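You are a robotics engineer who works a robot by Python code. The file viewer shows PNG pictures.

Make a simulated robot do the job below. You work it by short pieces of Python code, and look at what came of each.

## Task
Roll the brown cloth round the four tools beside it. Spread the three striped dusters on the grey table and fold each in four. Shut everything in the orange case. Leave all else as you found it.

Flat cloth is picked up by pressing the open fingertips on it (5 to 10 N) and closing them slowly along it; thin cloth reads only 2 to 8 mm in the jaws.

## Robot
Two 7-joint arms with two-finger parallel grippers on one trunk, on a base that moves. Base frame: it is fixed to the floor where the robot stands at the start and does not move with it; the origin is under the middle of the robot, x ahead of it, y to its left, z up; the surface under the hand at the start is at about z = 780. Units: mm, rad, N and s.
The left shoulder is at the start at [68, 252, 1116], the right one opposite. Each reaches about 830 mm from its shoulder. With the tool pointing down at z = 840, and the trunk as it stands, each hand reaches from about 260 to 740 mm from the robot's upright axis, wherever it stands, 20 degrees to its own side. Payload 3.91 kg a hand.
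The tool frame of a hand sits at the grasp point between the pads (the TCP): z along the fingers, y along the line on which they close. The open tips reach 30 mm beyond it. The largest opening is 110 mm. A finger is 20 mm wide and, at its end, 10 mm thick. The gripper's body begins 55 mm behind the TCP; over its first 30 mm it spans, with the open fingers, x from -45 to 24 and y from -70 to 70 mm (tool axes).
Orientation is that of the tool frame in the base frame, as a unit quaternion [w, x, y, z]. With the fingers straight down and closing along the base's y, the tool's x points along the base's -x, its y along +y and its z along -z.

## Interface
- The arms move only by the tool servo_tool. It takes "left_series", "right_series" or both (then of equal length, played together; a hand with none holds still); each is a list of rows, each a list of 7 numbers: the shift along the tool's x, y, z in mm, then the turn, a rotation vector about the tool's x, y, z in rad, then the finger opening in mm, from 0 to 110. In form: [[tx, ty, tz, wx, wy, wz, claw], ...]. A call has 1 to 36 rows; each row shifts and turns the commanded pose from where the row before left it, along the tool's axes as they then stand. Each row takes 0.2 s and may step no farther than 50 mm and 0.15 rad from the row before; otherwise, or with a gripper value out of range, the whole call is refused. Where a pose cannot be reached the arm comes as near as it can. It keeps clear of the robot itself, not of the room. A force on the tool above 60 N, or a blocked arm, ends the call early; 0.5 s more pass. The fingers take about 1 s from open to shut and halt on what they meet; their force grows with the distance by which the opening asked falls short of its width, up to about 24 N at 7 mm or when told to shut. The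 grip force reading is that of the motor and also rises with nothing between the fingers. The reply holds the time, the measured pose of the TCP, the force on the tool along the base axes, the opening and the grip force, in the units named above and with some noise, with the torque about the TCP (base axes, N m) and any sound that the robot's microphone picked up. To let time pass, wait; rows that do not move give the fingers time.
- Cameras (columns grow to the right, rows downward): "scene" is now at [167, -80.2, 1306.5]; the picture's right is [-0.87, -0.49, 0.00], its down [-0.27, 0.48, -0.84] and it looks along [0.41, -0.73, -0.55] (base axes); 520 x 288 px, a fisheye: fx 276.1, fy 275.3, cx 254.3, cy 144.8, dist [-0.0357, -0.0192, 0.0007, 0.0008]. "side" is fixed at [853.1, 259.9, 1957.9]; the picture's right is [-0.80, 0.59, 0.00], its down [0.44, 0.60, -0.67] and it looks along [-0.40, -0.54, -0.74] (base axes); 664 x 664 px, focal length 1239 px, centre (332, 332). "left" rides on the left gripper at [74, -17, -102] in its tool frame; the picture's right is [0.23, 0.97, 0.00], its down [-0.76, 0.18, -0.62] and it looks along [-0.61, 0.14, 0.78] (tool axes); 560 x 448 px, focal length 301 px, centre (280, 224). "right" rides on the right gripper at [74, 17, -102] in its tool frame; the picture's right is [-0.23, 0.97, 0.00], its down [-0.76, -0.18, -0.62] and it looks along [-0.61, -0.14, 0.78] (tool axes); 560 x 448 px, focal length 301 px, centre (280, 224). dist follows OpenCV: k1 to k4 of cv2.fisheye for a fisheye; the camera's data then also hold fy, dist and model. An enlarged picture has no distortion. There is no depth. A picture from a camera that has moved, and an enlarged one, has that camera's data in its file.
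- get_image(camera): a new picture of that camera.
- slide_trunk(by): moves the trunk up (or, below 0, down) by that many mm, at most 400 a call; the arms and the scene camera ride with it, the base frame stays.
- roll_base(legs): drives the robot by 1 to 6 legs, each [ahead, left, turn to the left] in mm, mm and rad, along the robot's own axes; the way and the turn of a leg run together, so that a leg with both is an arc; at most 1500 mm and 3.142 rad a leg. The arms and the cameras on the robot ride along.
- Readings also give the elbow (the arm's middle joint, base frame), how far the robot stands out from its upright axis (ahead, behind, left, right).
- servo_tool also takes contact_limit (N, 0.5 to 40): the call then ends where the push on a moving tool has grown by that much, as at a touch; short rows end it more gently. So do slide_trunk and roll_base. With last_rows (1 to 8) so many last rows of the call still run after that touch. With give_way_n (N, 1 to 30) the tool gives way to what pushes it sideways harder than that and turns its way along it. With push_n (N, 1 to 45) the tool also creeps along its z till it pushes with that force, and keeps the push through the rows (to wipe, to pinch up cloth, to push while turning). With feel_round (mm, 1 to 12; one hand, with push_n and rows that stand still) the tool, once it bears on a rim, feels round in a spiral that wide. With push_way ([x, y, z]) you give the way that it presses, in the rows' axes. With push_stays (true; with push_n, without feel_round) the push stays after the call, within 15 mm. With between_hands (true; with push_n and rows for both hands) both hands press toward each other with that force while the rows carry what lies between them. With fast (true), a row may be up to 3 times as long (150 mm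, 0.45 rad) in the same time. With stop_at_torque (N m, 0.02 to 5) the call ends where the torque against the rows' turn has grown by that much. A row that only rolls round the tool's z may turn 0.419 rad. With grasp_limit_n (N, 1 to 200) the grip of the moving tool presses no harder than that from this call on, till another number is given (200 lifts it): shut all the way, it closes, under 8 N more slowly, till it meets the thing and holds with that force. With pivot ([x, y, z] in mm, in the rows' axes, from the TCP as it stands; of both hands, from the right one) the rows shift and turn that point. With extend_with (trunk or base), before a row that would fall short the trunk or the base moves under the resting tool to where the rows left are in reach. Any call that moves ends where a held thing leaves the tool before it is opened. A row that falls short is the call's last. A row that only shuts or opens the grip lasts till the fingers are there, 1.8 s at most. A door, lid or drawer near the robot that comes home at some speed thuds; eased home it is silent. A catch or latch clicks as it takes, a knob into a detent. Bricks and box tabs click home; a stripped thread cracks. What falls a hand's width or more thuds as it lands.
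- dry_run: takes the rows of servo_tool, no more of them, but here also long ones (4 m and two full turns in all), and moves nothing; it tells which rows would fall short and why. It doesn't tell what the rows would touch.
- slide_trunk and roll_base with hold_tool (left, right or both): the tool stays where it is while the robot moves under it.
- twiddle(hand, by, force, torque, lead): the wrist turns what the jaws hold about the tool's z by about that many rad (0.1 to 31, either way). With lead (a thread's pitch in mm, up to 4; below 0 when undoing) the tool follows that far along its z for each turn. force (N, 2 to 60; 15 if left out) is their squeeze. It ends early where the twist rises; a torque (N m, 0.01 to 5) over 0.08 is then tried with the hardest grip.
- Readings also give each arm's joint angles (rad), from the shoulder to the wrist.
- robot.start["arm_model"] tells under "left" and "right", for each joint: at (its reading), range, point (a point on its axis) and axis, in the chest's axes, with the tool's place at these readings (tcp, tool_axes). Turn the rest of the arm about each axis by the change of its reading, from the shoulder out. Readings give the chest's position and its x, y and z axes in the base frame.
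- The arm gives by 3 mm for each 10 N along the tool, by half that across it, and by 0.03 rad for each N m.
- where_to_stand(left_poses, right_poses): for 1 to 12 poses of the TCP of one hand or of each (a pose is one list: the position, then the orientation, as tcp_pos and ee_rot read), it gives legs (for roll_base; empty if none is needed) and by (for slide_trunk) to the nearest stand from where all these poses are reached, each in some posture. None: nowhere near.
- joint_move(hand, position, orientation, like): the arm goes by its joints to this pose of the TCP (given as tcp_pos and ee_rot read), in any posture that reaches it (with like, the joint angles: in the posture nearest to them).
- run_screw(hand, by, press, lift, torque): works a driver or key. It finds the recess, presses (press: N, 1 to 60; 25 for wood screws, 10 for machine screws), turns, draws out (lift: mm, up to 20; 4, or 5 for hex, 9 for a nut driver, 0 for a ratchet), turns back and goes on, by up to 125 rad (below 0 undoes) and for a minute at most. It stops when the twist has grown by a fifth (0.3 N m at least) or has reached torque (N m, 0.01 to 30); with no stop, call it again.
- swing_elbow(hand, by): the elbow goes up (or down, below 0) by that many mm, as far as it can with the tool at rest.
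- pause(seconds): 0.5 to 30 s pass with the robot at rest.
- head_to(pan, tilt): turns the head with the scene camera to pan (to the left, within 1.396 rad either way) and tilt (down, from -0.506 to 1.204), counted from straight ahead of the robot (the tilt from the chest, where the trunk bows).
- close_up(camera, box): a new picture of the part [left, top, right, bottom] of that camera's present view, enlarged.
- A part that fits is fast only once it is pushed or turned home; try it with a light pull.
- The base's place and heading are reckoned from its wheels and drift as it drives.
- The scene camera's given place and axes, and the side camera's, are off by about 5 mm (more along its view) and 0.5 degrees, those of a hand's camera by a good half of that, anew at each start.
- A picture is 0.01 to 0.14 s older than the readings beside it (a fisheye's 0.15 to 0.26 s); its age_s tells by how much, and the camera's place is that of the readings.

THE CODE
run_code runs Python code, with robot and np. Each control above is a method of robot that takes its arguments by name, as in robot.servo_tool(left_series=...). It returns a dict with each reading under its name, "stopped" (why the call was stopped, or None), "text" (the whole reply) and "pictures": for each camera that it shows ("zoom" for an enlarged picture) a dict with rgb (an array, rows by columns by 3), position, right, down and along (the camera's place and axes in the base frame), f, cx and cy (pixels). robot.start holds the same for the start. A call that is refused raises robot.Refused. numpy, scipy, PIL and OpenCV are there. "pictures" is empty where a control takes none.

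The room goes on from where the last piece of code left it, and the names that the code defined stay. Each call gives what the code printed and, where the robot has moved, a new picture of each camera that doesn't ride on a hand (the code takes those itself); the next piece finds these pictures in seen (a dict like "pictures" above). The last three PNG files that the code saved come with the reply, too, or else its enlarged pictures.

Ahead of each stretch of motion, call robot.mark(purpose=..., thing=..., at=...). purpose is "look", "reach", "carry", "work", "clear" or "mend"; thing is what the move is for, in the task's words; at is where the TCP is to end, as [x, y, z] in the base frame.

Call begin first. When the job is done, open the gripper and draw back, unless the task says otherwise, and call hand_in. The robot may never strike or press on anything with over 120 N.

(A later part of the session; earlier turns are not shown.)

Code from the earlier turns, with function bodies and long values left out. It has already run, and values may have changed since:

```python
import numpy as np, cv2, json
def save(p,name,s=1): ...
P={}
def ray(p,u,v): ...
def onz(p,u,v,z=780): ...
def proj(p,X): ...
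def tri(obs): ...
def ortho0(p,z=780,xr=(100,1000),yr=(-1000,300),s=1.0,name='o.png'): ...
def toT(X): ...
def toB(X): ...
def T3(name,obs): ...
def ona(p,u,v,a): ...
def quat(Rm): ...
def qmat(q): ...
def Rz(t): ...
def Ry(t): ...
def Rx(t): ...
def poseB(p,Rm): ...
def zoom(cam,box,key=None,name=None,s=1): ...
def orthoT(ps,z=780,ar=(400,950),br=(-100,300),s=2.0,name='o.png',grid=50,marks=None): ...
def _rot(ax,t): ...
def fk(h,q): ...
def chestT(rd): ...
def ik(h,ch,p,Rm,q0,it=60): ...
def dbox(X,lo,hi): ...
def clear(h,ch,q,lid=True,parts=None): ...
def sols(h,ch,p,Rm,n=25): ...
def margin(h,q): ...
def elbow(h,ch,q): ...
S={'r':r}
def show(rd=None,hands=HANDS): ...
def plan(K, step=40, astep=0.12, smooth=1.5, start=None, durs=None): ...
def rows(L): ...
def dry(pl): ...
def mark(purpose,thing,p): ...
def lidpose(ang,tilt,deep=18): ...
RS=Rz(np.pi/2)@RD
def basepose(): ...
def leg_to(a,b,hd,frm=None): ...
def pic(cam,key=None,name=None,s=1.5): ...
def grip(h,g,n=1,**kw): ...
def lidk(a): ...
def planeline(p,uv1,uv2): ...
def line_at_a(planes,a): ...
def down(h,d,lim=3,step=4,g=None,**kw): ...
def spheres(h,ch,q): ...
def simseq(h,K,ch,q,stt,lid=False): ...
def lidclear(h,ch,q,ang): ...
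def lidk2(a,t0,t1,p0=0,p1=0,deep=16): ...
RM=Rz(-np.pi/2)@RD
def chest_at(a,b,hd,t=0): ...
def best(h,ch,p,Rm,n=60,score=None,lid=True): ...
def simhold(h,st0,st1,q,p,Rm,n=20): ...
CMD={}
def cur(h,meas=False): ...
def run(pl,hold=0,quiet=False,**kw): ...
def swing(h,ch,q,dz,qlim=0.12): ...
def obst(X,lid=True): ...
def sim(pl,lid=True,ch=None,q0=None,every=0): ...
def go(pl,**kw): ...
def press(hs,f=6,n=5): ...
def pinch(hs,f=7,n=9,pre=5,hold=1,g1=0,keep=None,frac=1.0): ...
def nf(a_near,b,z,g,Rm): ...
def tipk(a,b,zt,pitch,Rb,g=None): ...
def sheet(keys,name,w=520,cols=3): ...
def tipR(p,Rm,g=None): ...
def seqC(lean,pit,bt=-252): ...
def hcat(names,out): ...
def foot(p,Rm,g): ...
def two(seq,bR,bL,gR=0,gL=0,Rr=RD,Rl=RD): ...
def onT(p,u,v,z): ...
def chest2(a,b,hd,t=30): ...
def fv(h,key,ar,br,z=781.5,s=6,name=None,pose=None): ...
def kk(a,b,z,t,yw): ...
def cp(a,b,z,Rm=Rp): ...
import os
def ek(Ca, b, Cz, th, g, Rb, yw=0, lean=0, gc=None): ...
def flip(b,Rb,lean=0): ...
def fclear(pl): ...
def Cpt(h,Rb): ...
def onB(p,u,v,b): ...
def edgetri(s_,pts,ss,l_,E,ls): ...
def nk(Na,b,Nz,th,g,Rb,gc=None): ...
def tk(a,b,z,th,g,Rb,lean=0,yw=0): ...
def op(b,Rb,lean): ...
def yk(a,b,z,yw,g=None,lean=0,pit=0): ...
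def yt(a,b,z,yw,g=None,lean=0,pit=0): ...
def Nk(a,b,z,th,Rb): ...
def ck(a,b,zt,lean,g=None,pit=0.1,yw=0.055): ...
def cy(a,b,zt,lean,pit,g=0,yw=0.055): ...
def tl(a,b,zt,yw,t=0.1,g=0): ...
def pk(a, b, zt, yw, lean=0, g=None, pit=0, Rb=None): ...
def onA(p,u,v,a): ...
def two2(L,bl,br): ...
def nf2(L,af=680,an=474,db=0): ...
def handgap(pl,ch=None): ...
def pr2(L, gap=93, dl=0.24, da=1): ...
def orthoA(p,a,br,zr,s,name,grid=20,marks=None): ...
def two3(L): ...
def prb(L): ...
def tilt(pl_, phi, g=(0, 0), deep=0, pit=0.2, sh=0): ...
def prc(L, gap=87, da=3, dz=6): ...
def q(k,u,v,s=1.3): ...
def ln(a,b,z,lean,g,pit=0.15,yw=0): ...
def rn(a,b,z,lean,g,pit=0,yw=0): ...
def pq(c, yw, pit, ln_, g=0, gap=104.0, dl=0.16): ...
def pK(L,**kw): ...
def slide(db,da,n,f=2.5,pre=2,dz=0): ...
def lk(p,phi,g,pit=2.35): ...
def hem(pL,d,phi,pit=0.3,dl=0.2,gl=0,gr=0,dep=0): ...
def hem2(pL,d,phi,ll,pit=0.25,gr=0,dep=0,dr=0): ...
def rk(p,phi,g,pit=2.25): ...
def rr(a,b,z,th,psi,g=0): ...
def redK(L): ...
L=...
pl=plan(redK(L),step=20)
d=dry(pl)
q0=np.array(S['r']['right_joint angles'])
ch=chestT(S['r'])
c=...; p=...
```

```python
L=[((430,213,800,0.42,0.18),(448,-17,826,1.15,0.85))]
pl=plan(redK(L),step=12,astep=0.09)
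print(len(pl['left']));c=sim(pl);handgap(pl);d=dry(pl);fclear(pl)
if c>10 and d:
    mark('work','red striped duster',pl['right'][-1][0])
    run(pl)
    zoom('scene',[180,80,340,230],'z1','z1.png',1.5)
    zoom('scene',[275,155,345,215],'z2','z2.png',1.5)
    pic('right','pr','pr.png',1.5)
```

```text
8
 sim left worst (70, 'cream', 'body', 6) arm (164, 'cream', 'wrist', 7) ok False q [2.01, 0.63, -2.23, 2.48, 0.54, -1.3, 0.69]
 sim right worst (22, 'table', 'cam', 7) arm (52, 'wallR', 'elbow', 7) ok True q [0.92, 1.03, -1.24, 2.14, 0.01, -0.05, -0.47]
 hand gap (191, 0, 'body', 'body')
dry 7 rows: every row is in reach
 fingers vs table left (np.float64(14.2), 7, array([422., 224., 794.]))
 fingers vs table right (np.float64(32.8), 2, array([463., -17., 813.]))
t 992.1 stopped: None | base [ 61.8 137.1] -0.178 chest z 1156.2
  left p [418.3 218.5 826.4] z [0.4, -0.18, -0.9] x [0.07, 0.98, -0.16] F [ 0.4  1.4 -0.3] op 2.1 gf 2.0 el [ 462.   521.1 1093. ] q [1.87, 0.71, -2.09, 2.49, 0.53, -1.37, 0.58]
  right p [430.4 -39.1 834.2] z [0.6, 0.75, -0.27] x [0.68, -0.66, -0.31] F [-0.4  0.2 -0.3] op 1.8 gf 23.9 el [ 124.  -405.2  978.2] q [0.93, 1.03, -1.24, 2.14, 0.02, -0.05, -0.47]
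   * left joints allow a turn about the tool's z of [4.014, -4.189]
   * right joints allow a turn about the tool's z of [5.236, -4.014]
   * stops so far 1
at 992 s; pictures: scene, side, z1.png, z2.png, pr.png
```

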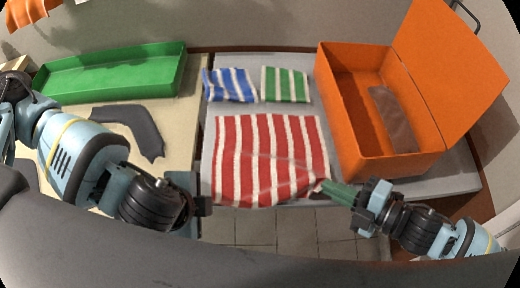

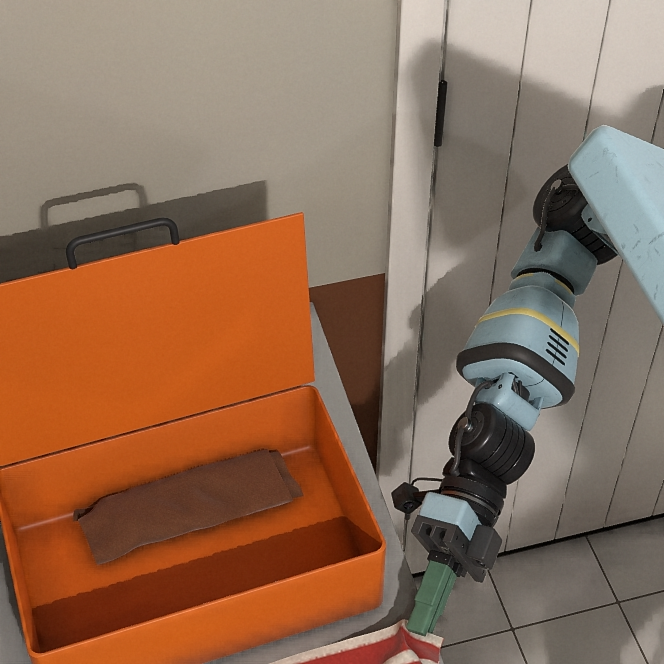

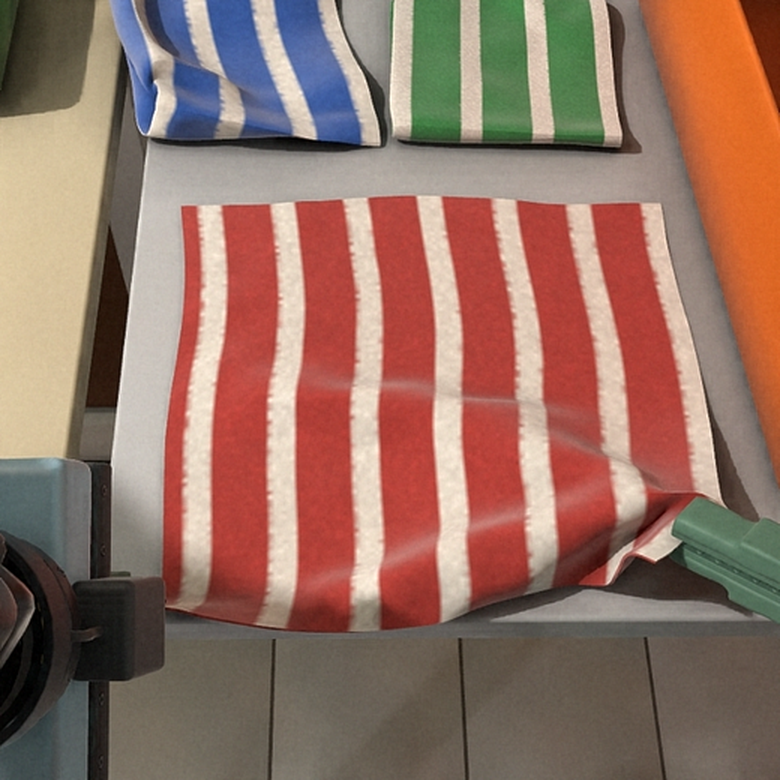

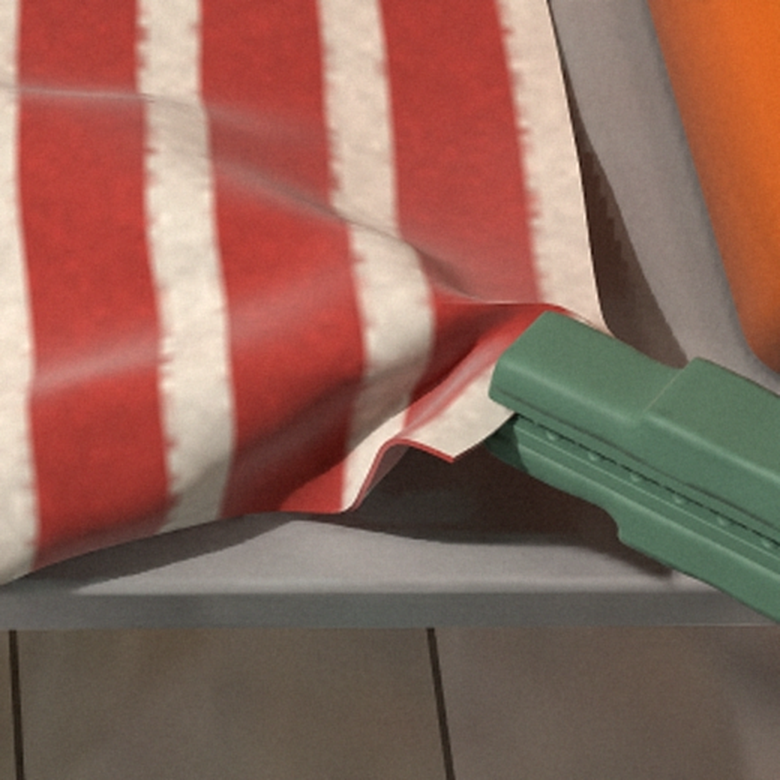

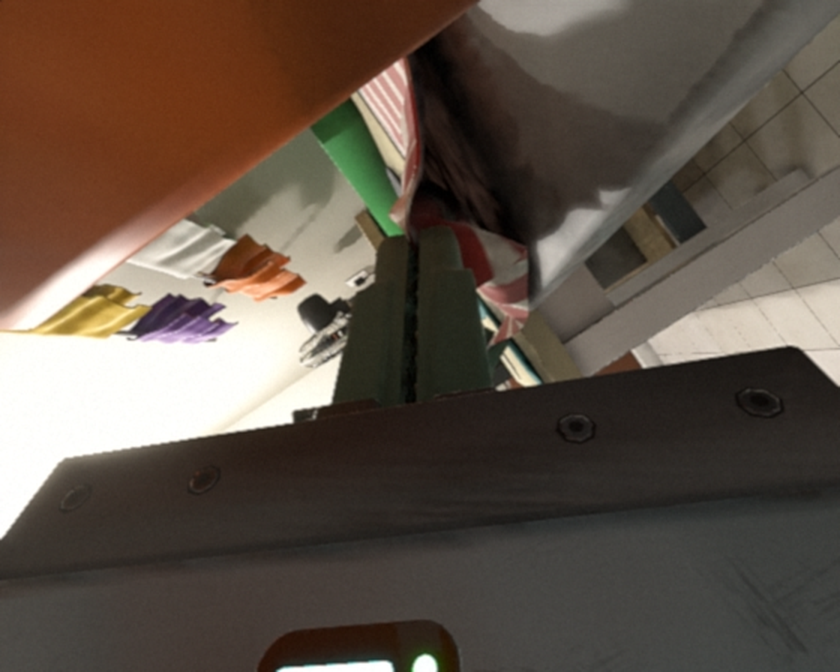

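```python
K={'left':[tk(430,213,798,0.42,18,RM,lean=0.18),tk(420,216,806,0.4,22,RM,lean=0.18),tk(424,216,832,0.33,28,RM,lean=0.15),pk(470,200,875,-0.35,0.1,34,0.15,Rb=RM)],
   'right':[rr(447,-18,822,1.15,0.85,16),rr(430,-36,824,1.15,0.8,18),rr(412,-42,836,1.05,0.6,24),rr(405,-30,862,0.7,0.3,34)]}
pl=plan(K,step=[10,14,16,25],durs=[3,0,0,0])
print(len(pl['left']));c=sim(pl);handgap(pl);d=dry(pl);fclear(pl)
if c>10 and d:
    mark('clear','red striped duster',pl['right'][-1][0])
    run(pl)
    zoom('scene',[180,80,340,230],'z1','z1.png',1.5)
    orthoT(P['z1'],781,(380,720),(-80,260),2.5,'o.png',20)
```

```text
13
 sim left worst (68, 'cream', 'body', 3) arm (163, 'cream', 'wrist', 2) ok False q [2.42, 0.64, -2.21, 2.29, 1.4, -0.95, -0.11]
 sim right worst (19, 'table', 'cam', 3) arm (46, 'wallR', 'elbow', 6) ok False q [0.95, 0.81, -1.04, 2.48, 0.4, -1.3, -0.51]
 hand gap (193, 12, 'body', 'body')
dry 12 rows: left hand would fall short: row 5, 6 (row 5: joint 4 at its end (1 is at the shoulder); short by 3.0 mm and 0.0 rad; another posture of the arm reaches the last pose; with extend_with the robot looks for a place from which the rows are in reach)
right hand would fall short: row 10, 11, 12 (row 10: joint 4 at its end (1 is at the shoulder); short by 12.0 mm and 0.122 rad; the last pose is in reach with the trunk moved by 50.0 mm; with extend_with the robot looks for a place from which the rows are in reach)
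 fingers vs table left (np.float64(12.2), 3, array([416., 224., 790.]))
 fingers vs table right (np.float64(22.8), 4, array([444., -29., 803.]))
at 992 s; pictures: scene, side
```

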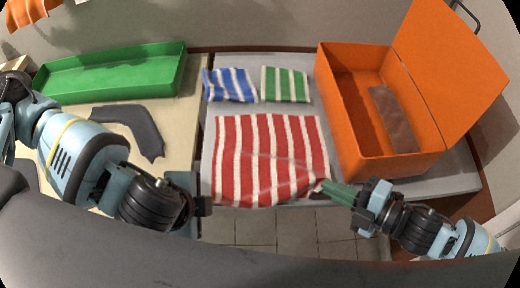

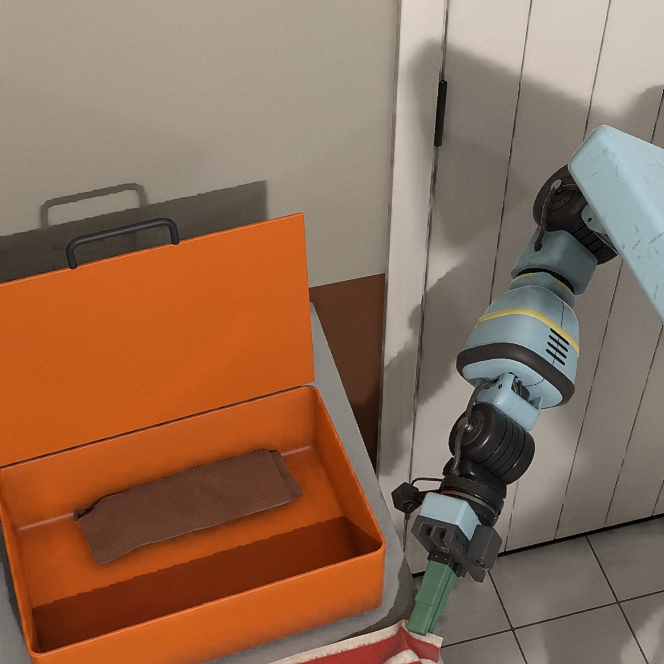

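```python
K={'left':[tk(430,213,798,0.40,18,RM,lean=0.18),tk(421,216,806,0.32,22,RM,lean=0.18),tk(427,216,832,0.22,28,RM,lean=0.15),pk(485,200,875,-0.35,0.1,34,0.1,Rb=RM)],
   'right':[rr(447,-18,822,1.15,0.85,16),rr(432,-36,825,1.15,0.8,18),rr(424,-42,842,0.95,0.6,24),rr(440,-12,872,0.4,0.22,34)]}
pl=plan(K,step=[10,14,16,25],durs=[3,0,0,0])
print(len(pl['left']));c=sim(pl);handgap(pl);d=dry(pl);fclear(pl)
if c>10 and d:
    mark('clear','red striped duster',pl['right'][-1][0])
    run(pl)
    zoom('scene',[180,80,340,230],'z1','z1.png',1.5)
    orthoT(P['z1'],781,(380,720),(-80,260),2.5,'o.png',20)
```

```text
16
 sim left worst (70, 'cream', 'body', 0) arm (164, 'cream', 'wrist', 0) ok False q [2.26, 0.7, -2.03, 2.2, 1.46, -1.1, -0.25]
 sim right worst (19, 'table', 'cam', 3) arm (38, 'wallR', 'elbow', 8) ok True q [1.39, 0.68, -1.22, 2.37, 0.85, -1.55, -0.29]
 hand gap (157, 15, 'body', 'body')
dry 15 rows: every row is in reach
 fingers vs table left (np.float64(12.4), 3, array([416., 224., 790.]))
 fingers vs table right (np.float64(23.3), 4, array([446., -27., 803.]))
t 995.7 stopped: None | base [ 61.7 137. ] -0.178 chest z 1154.3
  left p [482.6 203.4 905.5] z [0.06, -0.13, -0.99] x [0.35, 0.93, -0.1] F [-0.1  0.7 -0.2] op 32.2 gf 0.0 el [ 463.3  526.  1177. ] q [2.18, 0.73, -1.93, 2.21, 1.44, -1.17, -0.25]
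  right p [428.1 -18.8 899.2] z [0.39, 0.22, -0.9] x [0.09, -0.98, -0.2] F [-0.7 -0.1 -0.2] op 33.8 gf 0.0 el [ 266.3 -343.9  986. ] q [1.37, 0.67, -1.19, 2.38, 0.84, -1.57, -0.3]
   * left joints allow a turn about the tool's z of [2.618, -3.316]
   * right joints allow a turn about the tool's z of [3.84, -3.665]
   * stops so far 1
at 996 s; pictures: scene, side, z1.png, o.png
```

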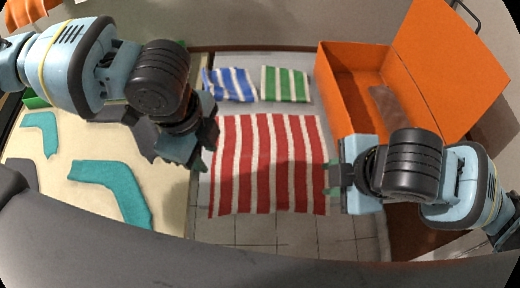

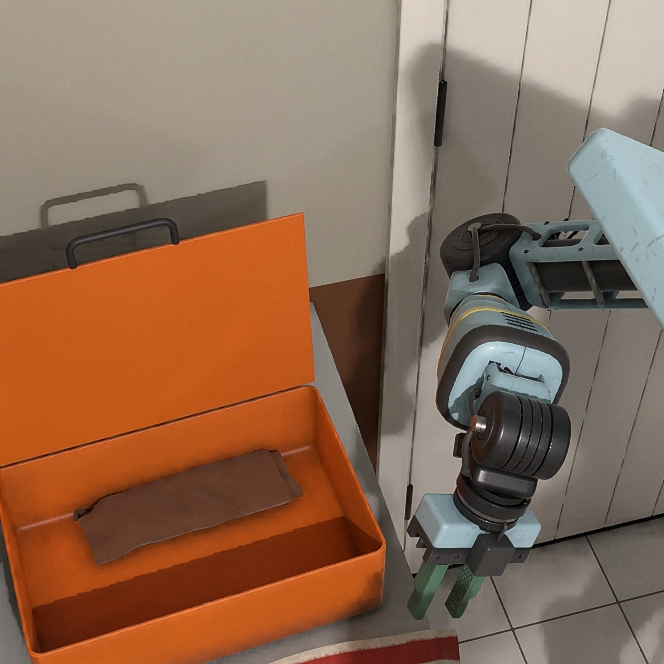

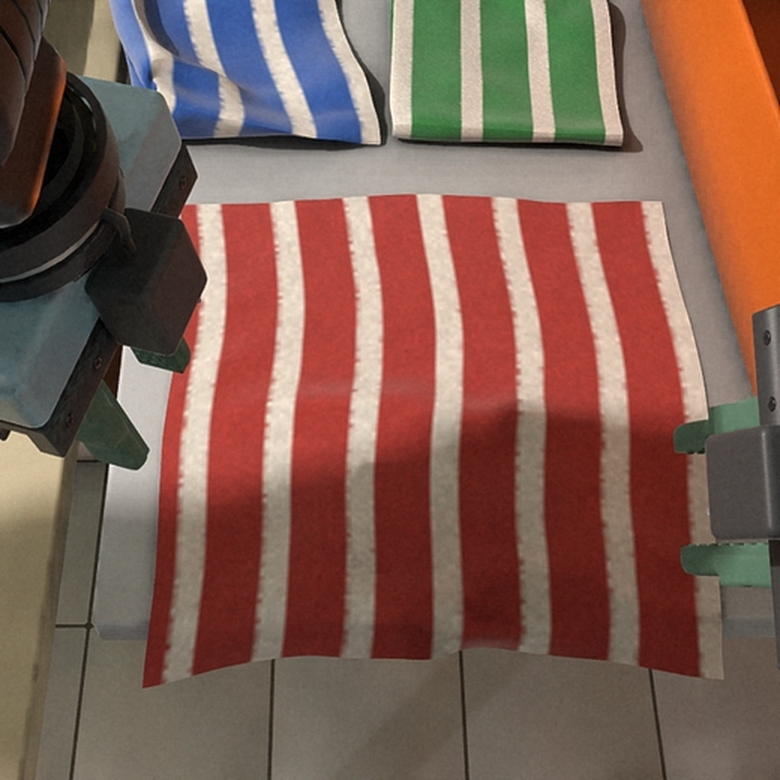

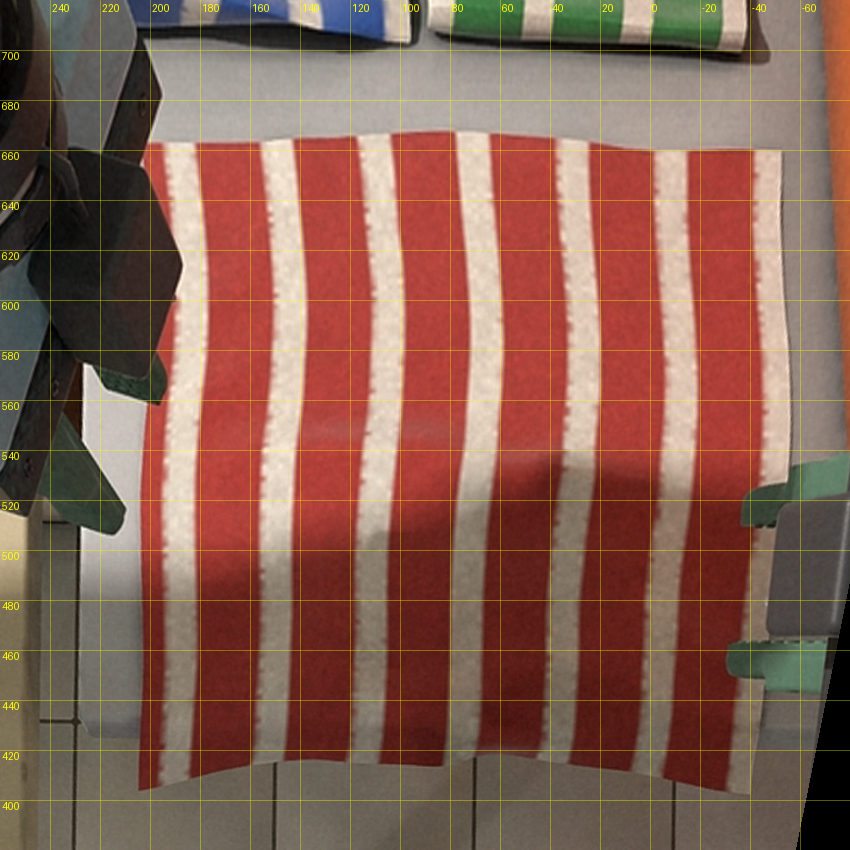

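```python
K={'left':[pk(575,140,850,-1.0,0.04,34,0.05,Rb=RM),pk(634,82,800,-np.pi/2,0,34,Rb=RM)],
   'right':[pk(455,40,850,-0.8,0.0,34,0.12,Rb=RS),pk(463,87,815,-np.pi/2,0,34,Rb=RS)]}
pl=plan(K,step=32,astep=0.13)
print(len(pl['left']));c=sim(pl);hg=handgap(pl);d=dry(pl)
if c>10 and d and hg>10:
    mark('reach','red striped duster',pl['left'][-1][0])
    run(pl)
    pic('left','pl');pic('right','pr')
    fv('left','pl',(590,730),(20,150),name='a.png');fv('right','pr',(390,530),(20,150),name='b.png');hcat(['a.png','b.png'],'ab.png')
```

```text
16
 sim left worst (87, 'caseL', 'body', 15) arm (145, 'caseL', 'wrist', 15) ok True q [1.97, 0.17, -1.9, 1.18, 1.65, -1.24, -1.95]
 sim right worst (57, 'caseL', 'fore', 15) arm (57, 'caseL', 'fore', 15) ok True q [1.31, 0.1, -1.14, 1.76, 0.88, -1.96, 1.18]
 hand gap (25, 15, 'fore', 'wrist')
dry 15 rows: every row is in reach
t 999.2 stopped: None | base [ 61.8 137.1] -0.178 chest z 1156.2
  left p [633.1  81.1 828.8] z [-0.0, 0.0, -1.0] x [1.0, -0.01, -0.0] F [-0.6 -0.  -0.4] op 32.2 gf 0.1 el [ 496.4  340.4 1114.9] q [1.95, 0.16, -1.88, 1.17, 1.64, -1.25, -1.96]
  right p [463.9  86.9 845. ] z [0.0, -0.0, -1.0] x [-1.0, 0.0, -0.0] F [-0.5 -0.1 -0.2] op 33.8 gf 0.1 el [ 367.3 -203.6 1007. ] q [1.57, 0.18, -1.43, 1.76, 1.14, -1.7, 1.34]
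   * left joints allow a turn about the tool's z of [1.047, -5.061]
   * right joints allow a turn about the tool's z of [1.745, -4.363]
   * stops so far 1
at 999 s; pictures: scene, side, a.png, b.png, ab.png
```

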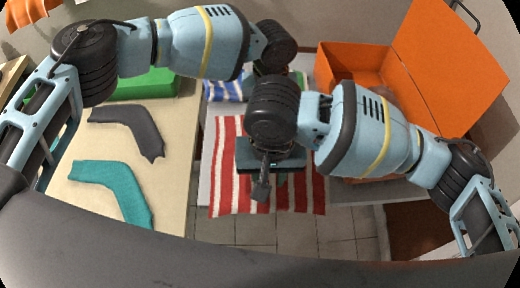

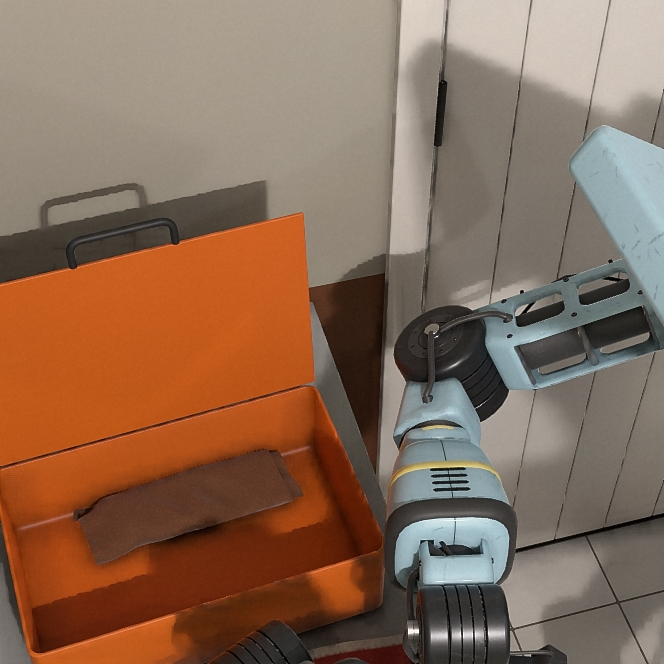

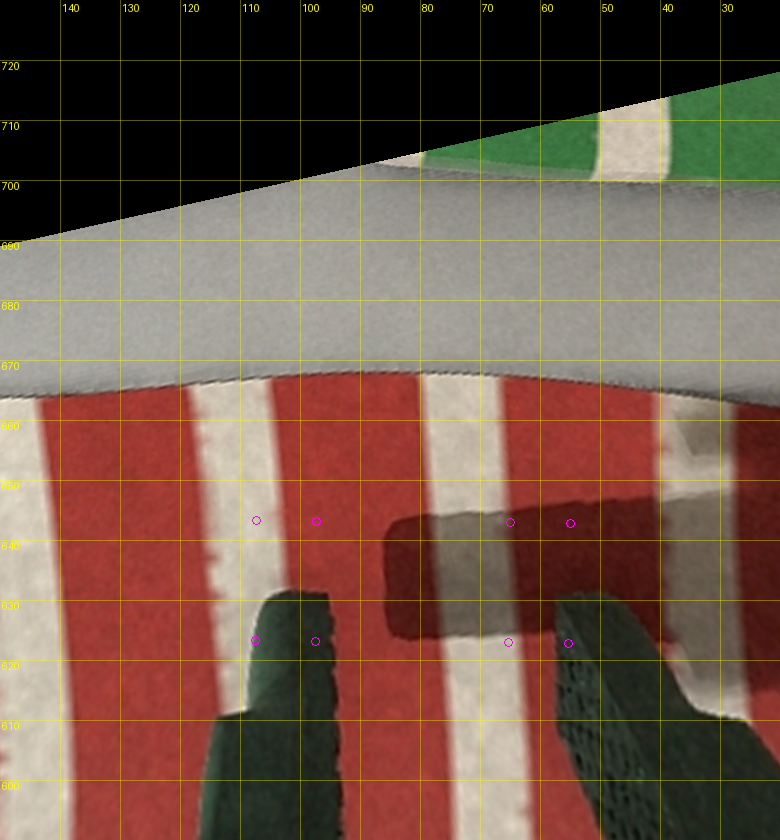

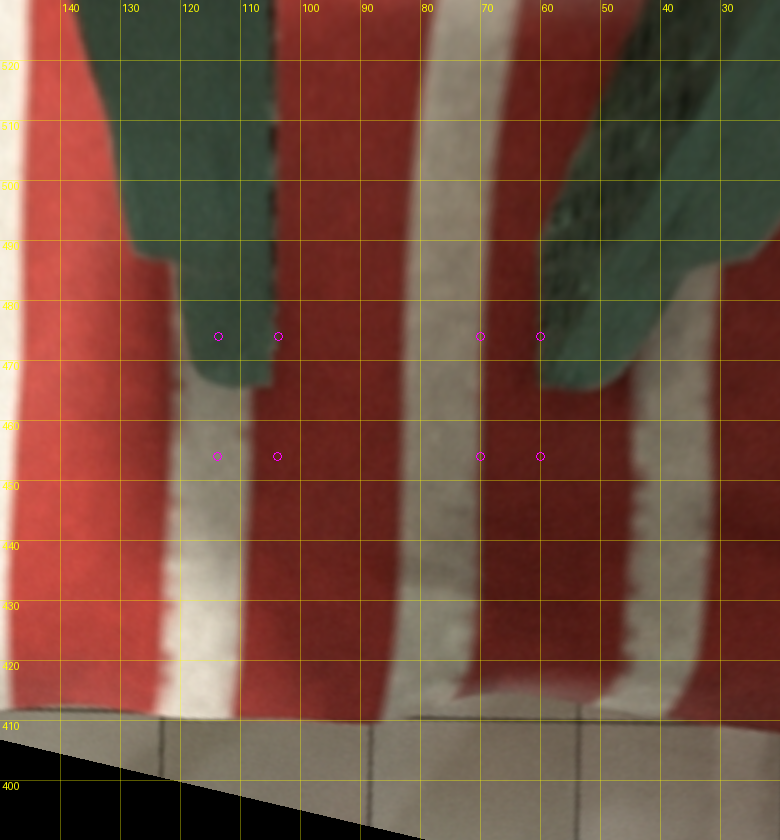

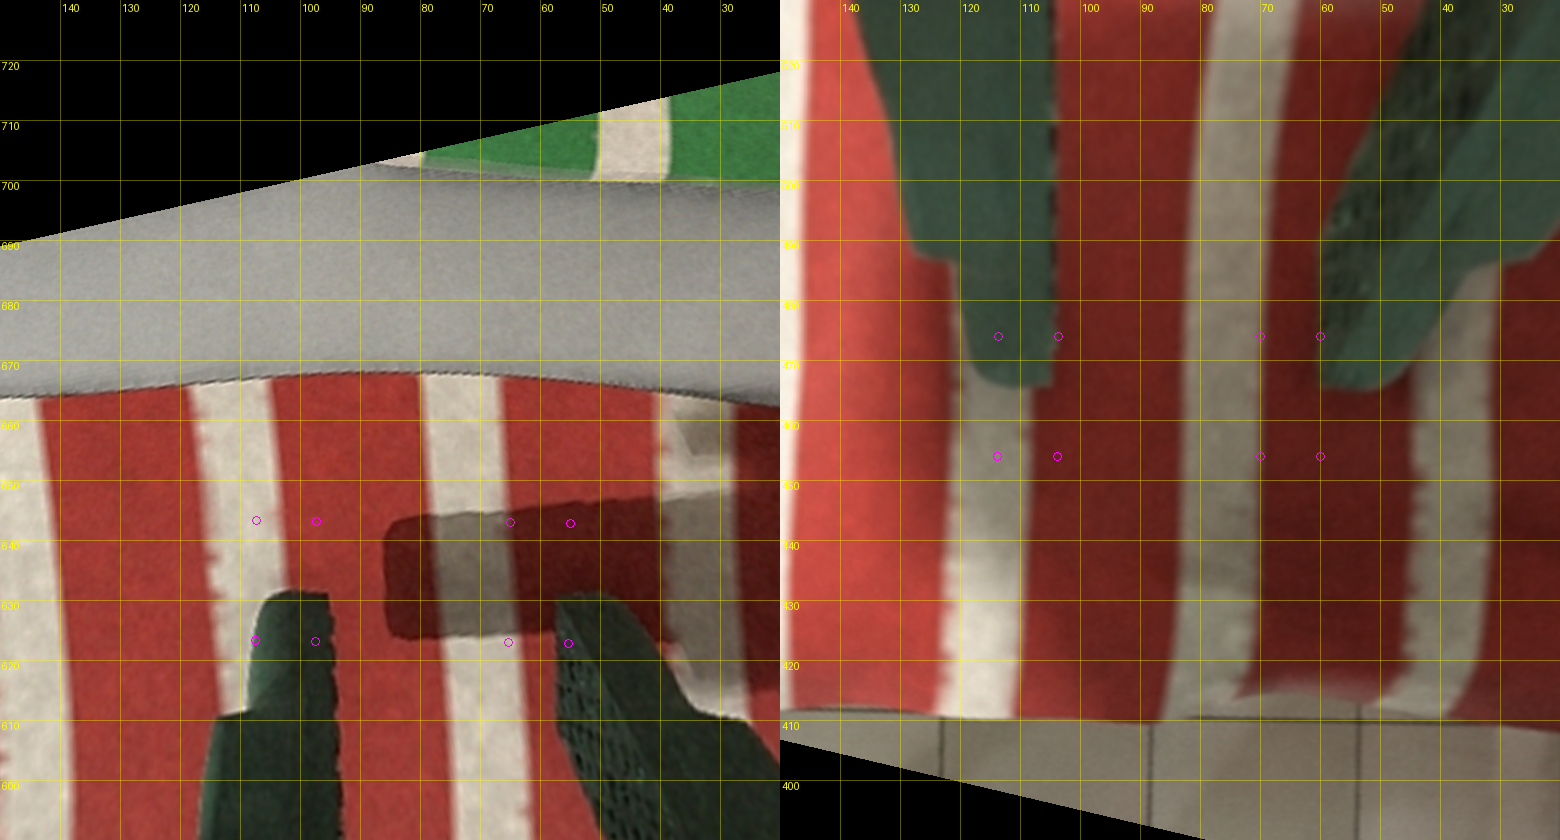

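```python
pl=plan({'left':[pk(644,81,781,-np.pi/2,0,34,Rb=RM)]},step=9)
mark('work','red striped duster',pk(668,81,781,-np.pi/2,0,34,Rb=RM)[0])
run(pl,quiet=True)
Rm=cur('left')[1];d=Rm.T@np.array([6.0,0,0])
rd=robot.servo_tool(left_series=[[0,0,0,0,0,0,34]]*2+[[*map(float,d),0,0,0,34]]*4,push_n=3);S['r']=rd;CMD.pop('left',None);show(rd,['left'])
pic('left','pl');pic('right','pr')
fv('left','pl',(590,730),(20,150),name='a.png');fv('right','pr',(390,530),(20,150),name='b.png');hcat(['a.png','b.png'],'ab.png');os.remove('a.png');os.remove('b.png')
```

```text
t 1001.9 stopped: None | base [ 61.8 137.1] -0.178 chest z 1156.2
  left p [668.   81.  808.2] z [-0.0, 0.0, -1.0] x [1.0, -0.0, -0.0] F [-2.   0.3  3. ] op 32.2 gf 0.1 el [ 490.6  313.5 1092.9] q [1.88, 0.08, -1.86, 0.91, 1.64, -1.25, -2.12]
   * left joints allow a turn about the tool's z of [0.873, -5.061]
   * stops so far 1
at 1002 s; pictures: scene, side, ab.png
```

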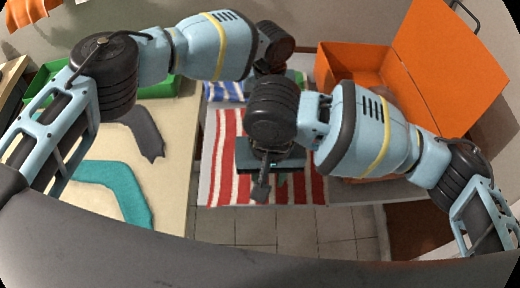

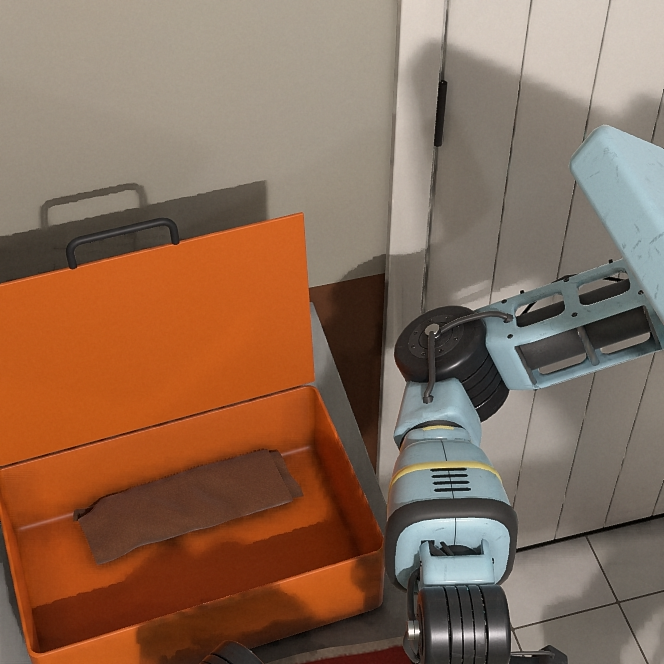

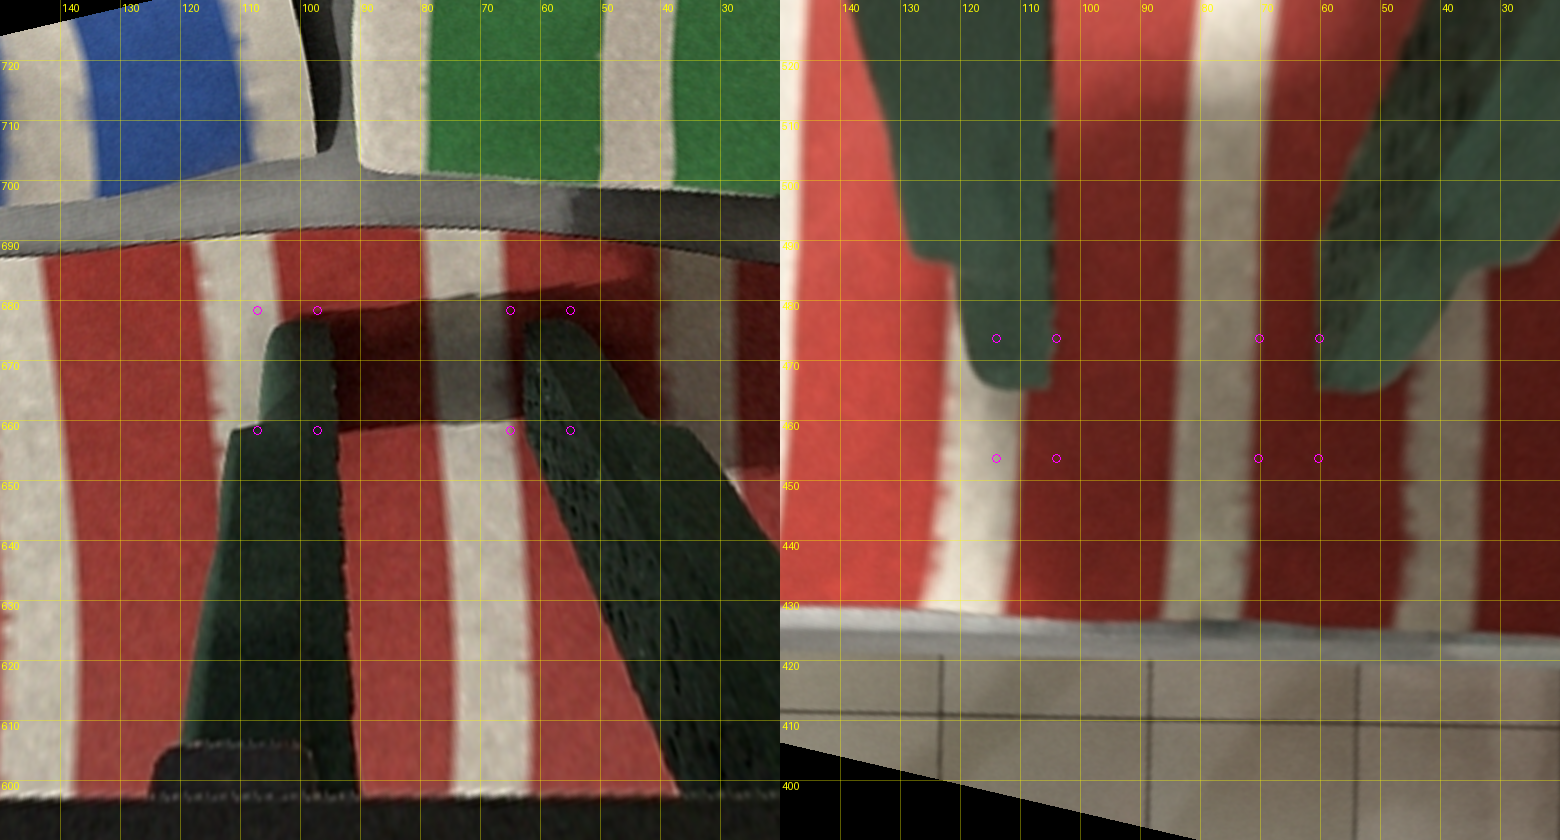

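```python
pl=plan({'left':[pk(668,81,787,-np.pi/2,0,34,Rb=RM),pk(668,81,787,-np.pi/2,0,34,Rb=RM),pk(668,81,782,-np.pi/2,0,34,Rb=RM)],
 'right':[pk(455,86,802,-np.pi/2,0,34,Rb=RS),pk(450,85,788,-np.pi/2,0,34,Rb=RS),pk(450,85,782,-np.pi/2,0,34,Rb=RS)]},step=[10,6,5])
print(len(pl['left']));c=sim(pl);hg=handgap(pl)
if c>10 and hg>10:
    mark('reach','red striped duster',pl['right'][-1][0])
    run(pl,quiet=True)
    mark('work','red striped duster',pl['right'][-1][0])
    pinch(['left','right'],f=6,n=7,pre=3)
    pic('left','pl','pl.png');pic('right','pr','pr.png')
```

```text
8
 sim left worst (81, 'table', 'body', 0) arm (128, 'caseL', 'wrist', 0) ok True q [1.89, 0.09, -1.85, 0.92, 1.64, -1.26, -2.12]
 sim right worst (58, 'caseN', 'fore', 7) arm (58, 'caseN', 'fore', 7) ok True q [1.52, 0.2, -1.48, 1.77, 1.09, -1.65, 1.35]
 hand gap (36, 0, 'fore', 'wrist')
t 1007.6 stopped: None | base [ 61.8 137.1] -0.178 chest z 1156.2
  left p [667.5  81.2 807.9] z [0.0, -0.01, -1.0] x [1.0, 0.0, 0.0] F [-1.5 -0.1  6.3] op 2.3 gf 24.3 el [ 490.7  316.9 1091.1] q [1.87, 0.09, -1.84, 0.92, 1.63, -1.25, -2.12]
  right p [449.9  85.5 810.9] z [-0.0, 0.0, -1.0] x [-1.0, -0.0, 0.0] F [-0.3 -0.8  6.1] op 2.3 gf 23.8 el [ 356.1 -207.9  988.2] q [1.51, 0.2, -1.47, 1.77, 1.08, -1.66, 1.34]
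   * left_mean force [-0.61, 0.86, 5.37]
   * right_mean force [-0.27, 0.05, 5.74]
   * left joints allow a turn about the tool's z of [0.873, -5.061]
   * right joints allow a turn about the tool's z of [1.92, -4.363]
   * stops so far 1
at 1008 s; pictures: scene, side, pl.png, pr.png
```

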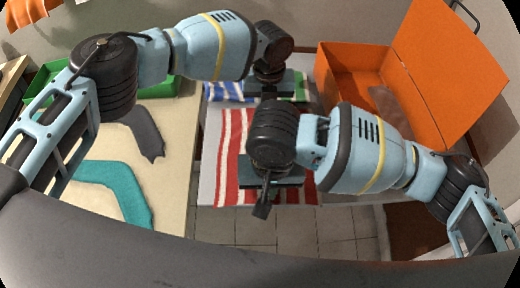

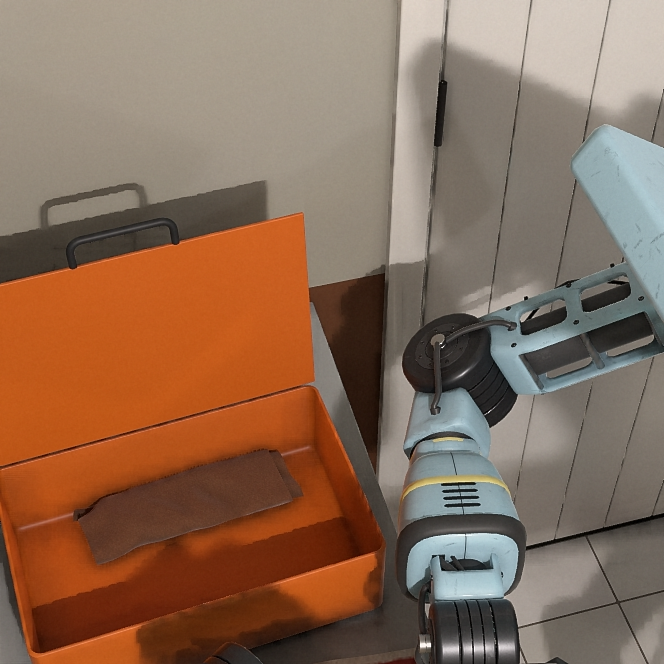

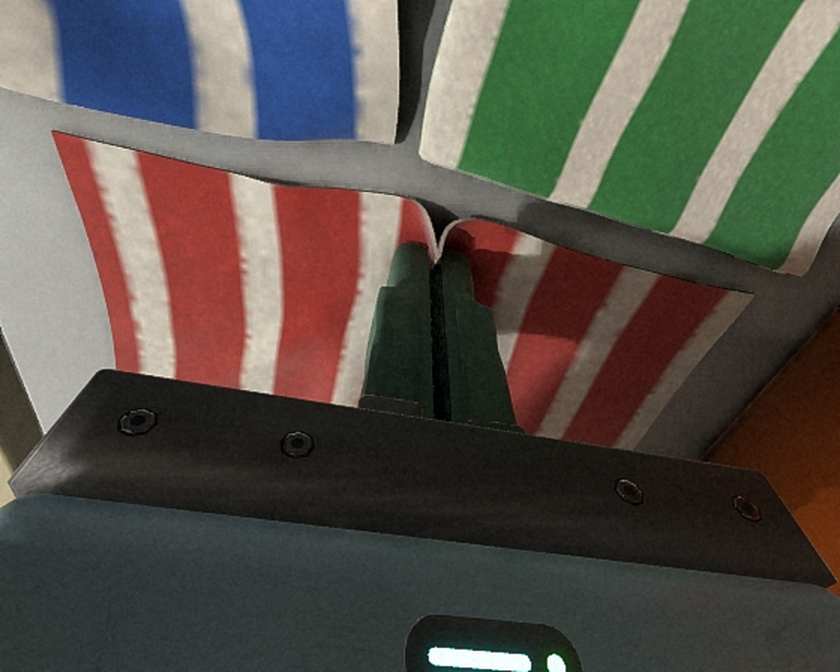

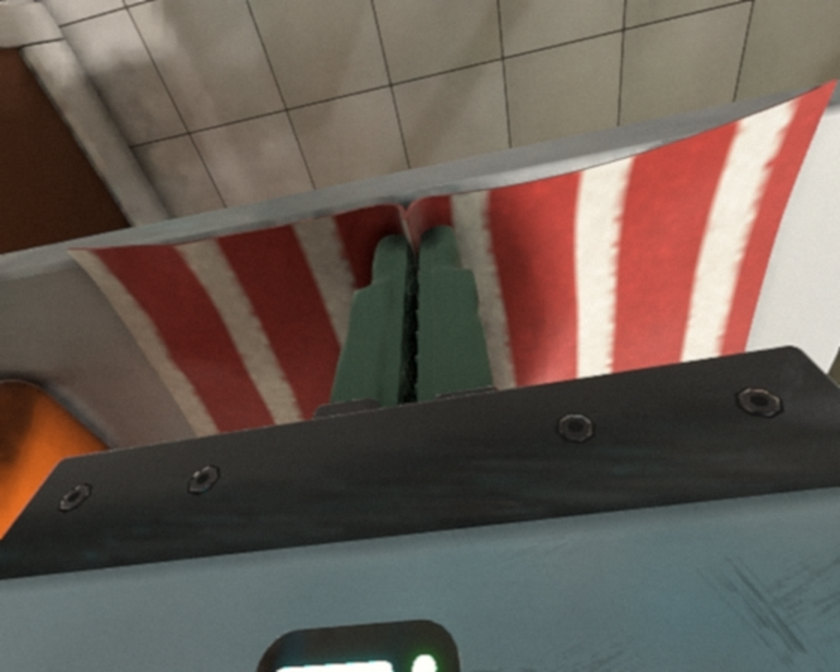

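```python
aL,aR=664,448
K={'left':[ln(666,78,810,0,0,0.03),ln(aL,45,885,0.0,0,0.1),ln(aL,8,922,0.03,0,0.15),ln(aL,-12,912,0.1,0,0.15)],
   'right':[rn(449,82,813,0,0),rn(aR,47,885,0,0),rn(aR,8,918,0.03,0),rn(aR,-12,908,0.1,0)]}
pl=plan(K,step=[16,24,20,14])
print(len(pl['left']));c=sim(pl);hg=handgap(pl);d=dry(pl)
if c>10 and hg>10 and d:
    mark('work','red striped duster',pl['right'][-1][0])
    run(pl)
    pic('left','pl','pl.png');pic('right','pr','pr.png')
```

```text
13
 sim left worst (79, 'caseL', 'body', 4) arm (129, 'caseL', 'wrist', 0) ok True q [2.08, -0.02, -1.76, 0.99, 1.62, -1.3, -1.94]
 sim right worst (56, 'caseN', 'fore', 0) arm (56, 'caseN', 'fore', 0) ok True q [1.7, 0.4, -1.29, 2.0, 1.34, -1.92, 1.35]
 hand gap (36, 12, 'fore', 'wrist')
dry 12 rows: every row is in reach
t 1010.5 stopped: None | base [ 61.7 137. ] -0.178 chest z 1156.2
  left p [659.6  -8.8 939.7] z [0.15, -0.1, -0.98] x [0.99, 0.02, 0.15] F [-0.1  0.5 -1.1] op 2.3 gf 24.1 el [ 486.9  281.1 1158.1] q [2.07, -0.02, -1.74, 0.99, 1.6, -1.31, -1.93]
  right p [447.5 -10.4 936.7] z [-0.0, -0.1, -0.99] x [-1.0, -0.0, 0.0] F [-0.4 -0.  -0.3] op 2.3 gf 23.9 el [ 363.8 -287.7 1115.9] q [1.92, 0.43, -1.53, 2.01, 1.47, -1.71, 1.39]
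   * left joints allow a turn about the tool's z of [1.047, -4.887]
   * right joints allow a turn about the tool's z of [1.571, -4.363]
   * stops so far 1
at 1011 s; pictures: scene, side, pl.png, pr.png
```

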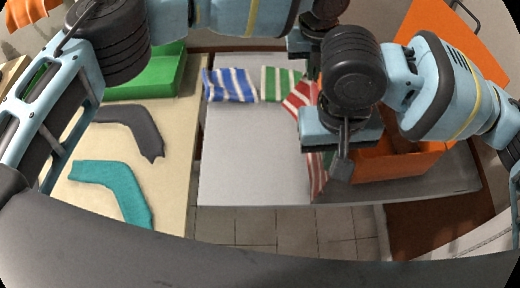

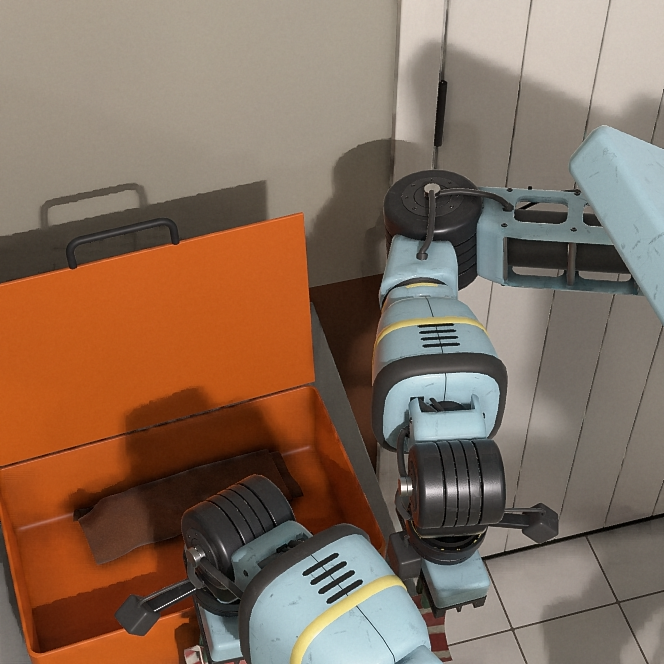

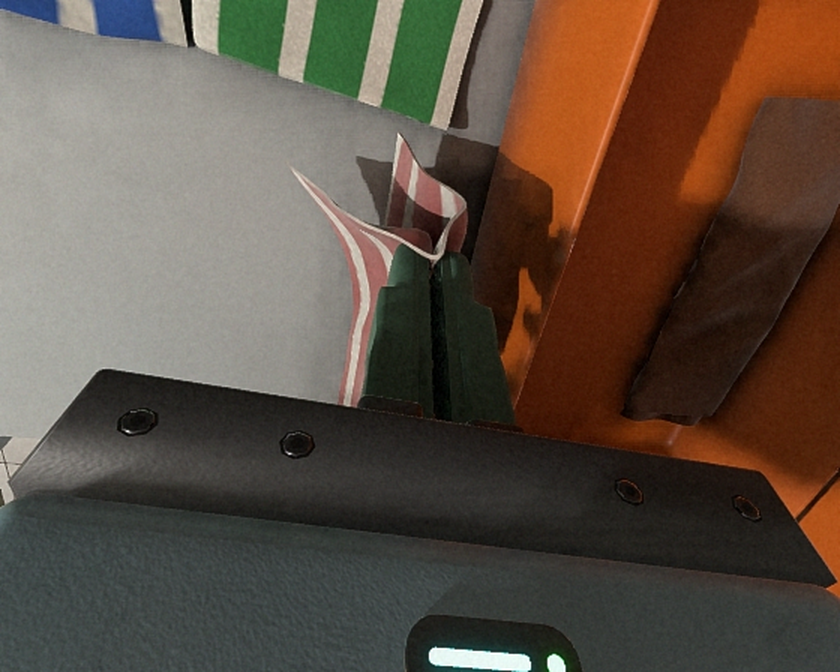

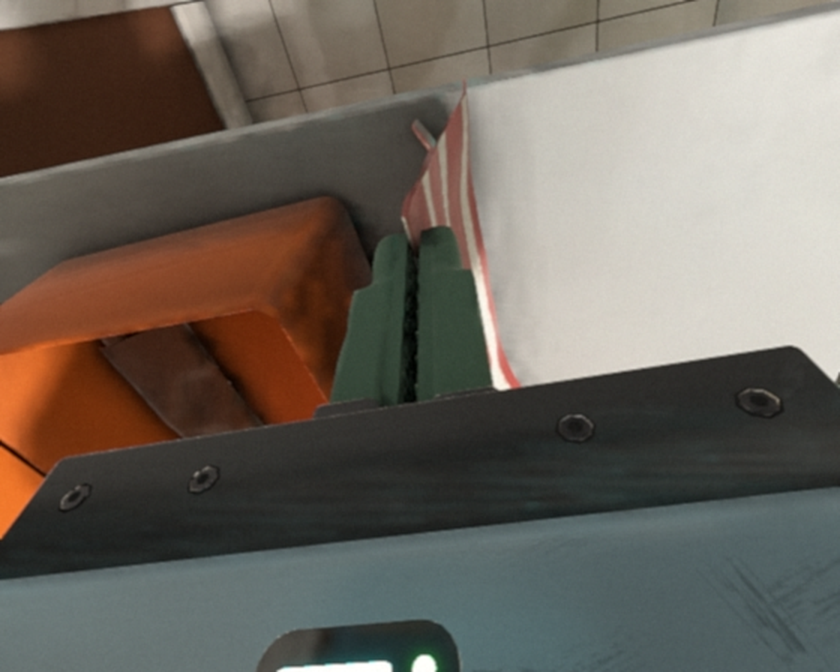

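```python
zoom('scene',[270,70,340,140],'z2','z2.png',1.5)
zoom('scene',[290,140,350,210],'z3','z3.png',1.5)
```

```text
at 1011 s; pictures: z2.png, z3.png
```

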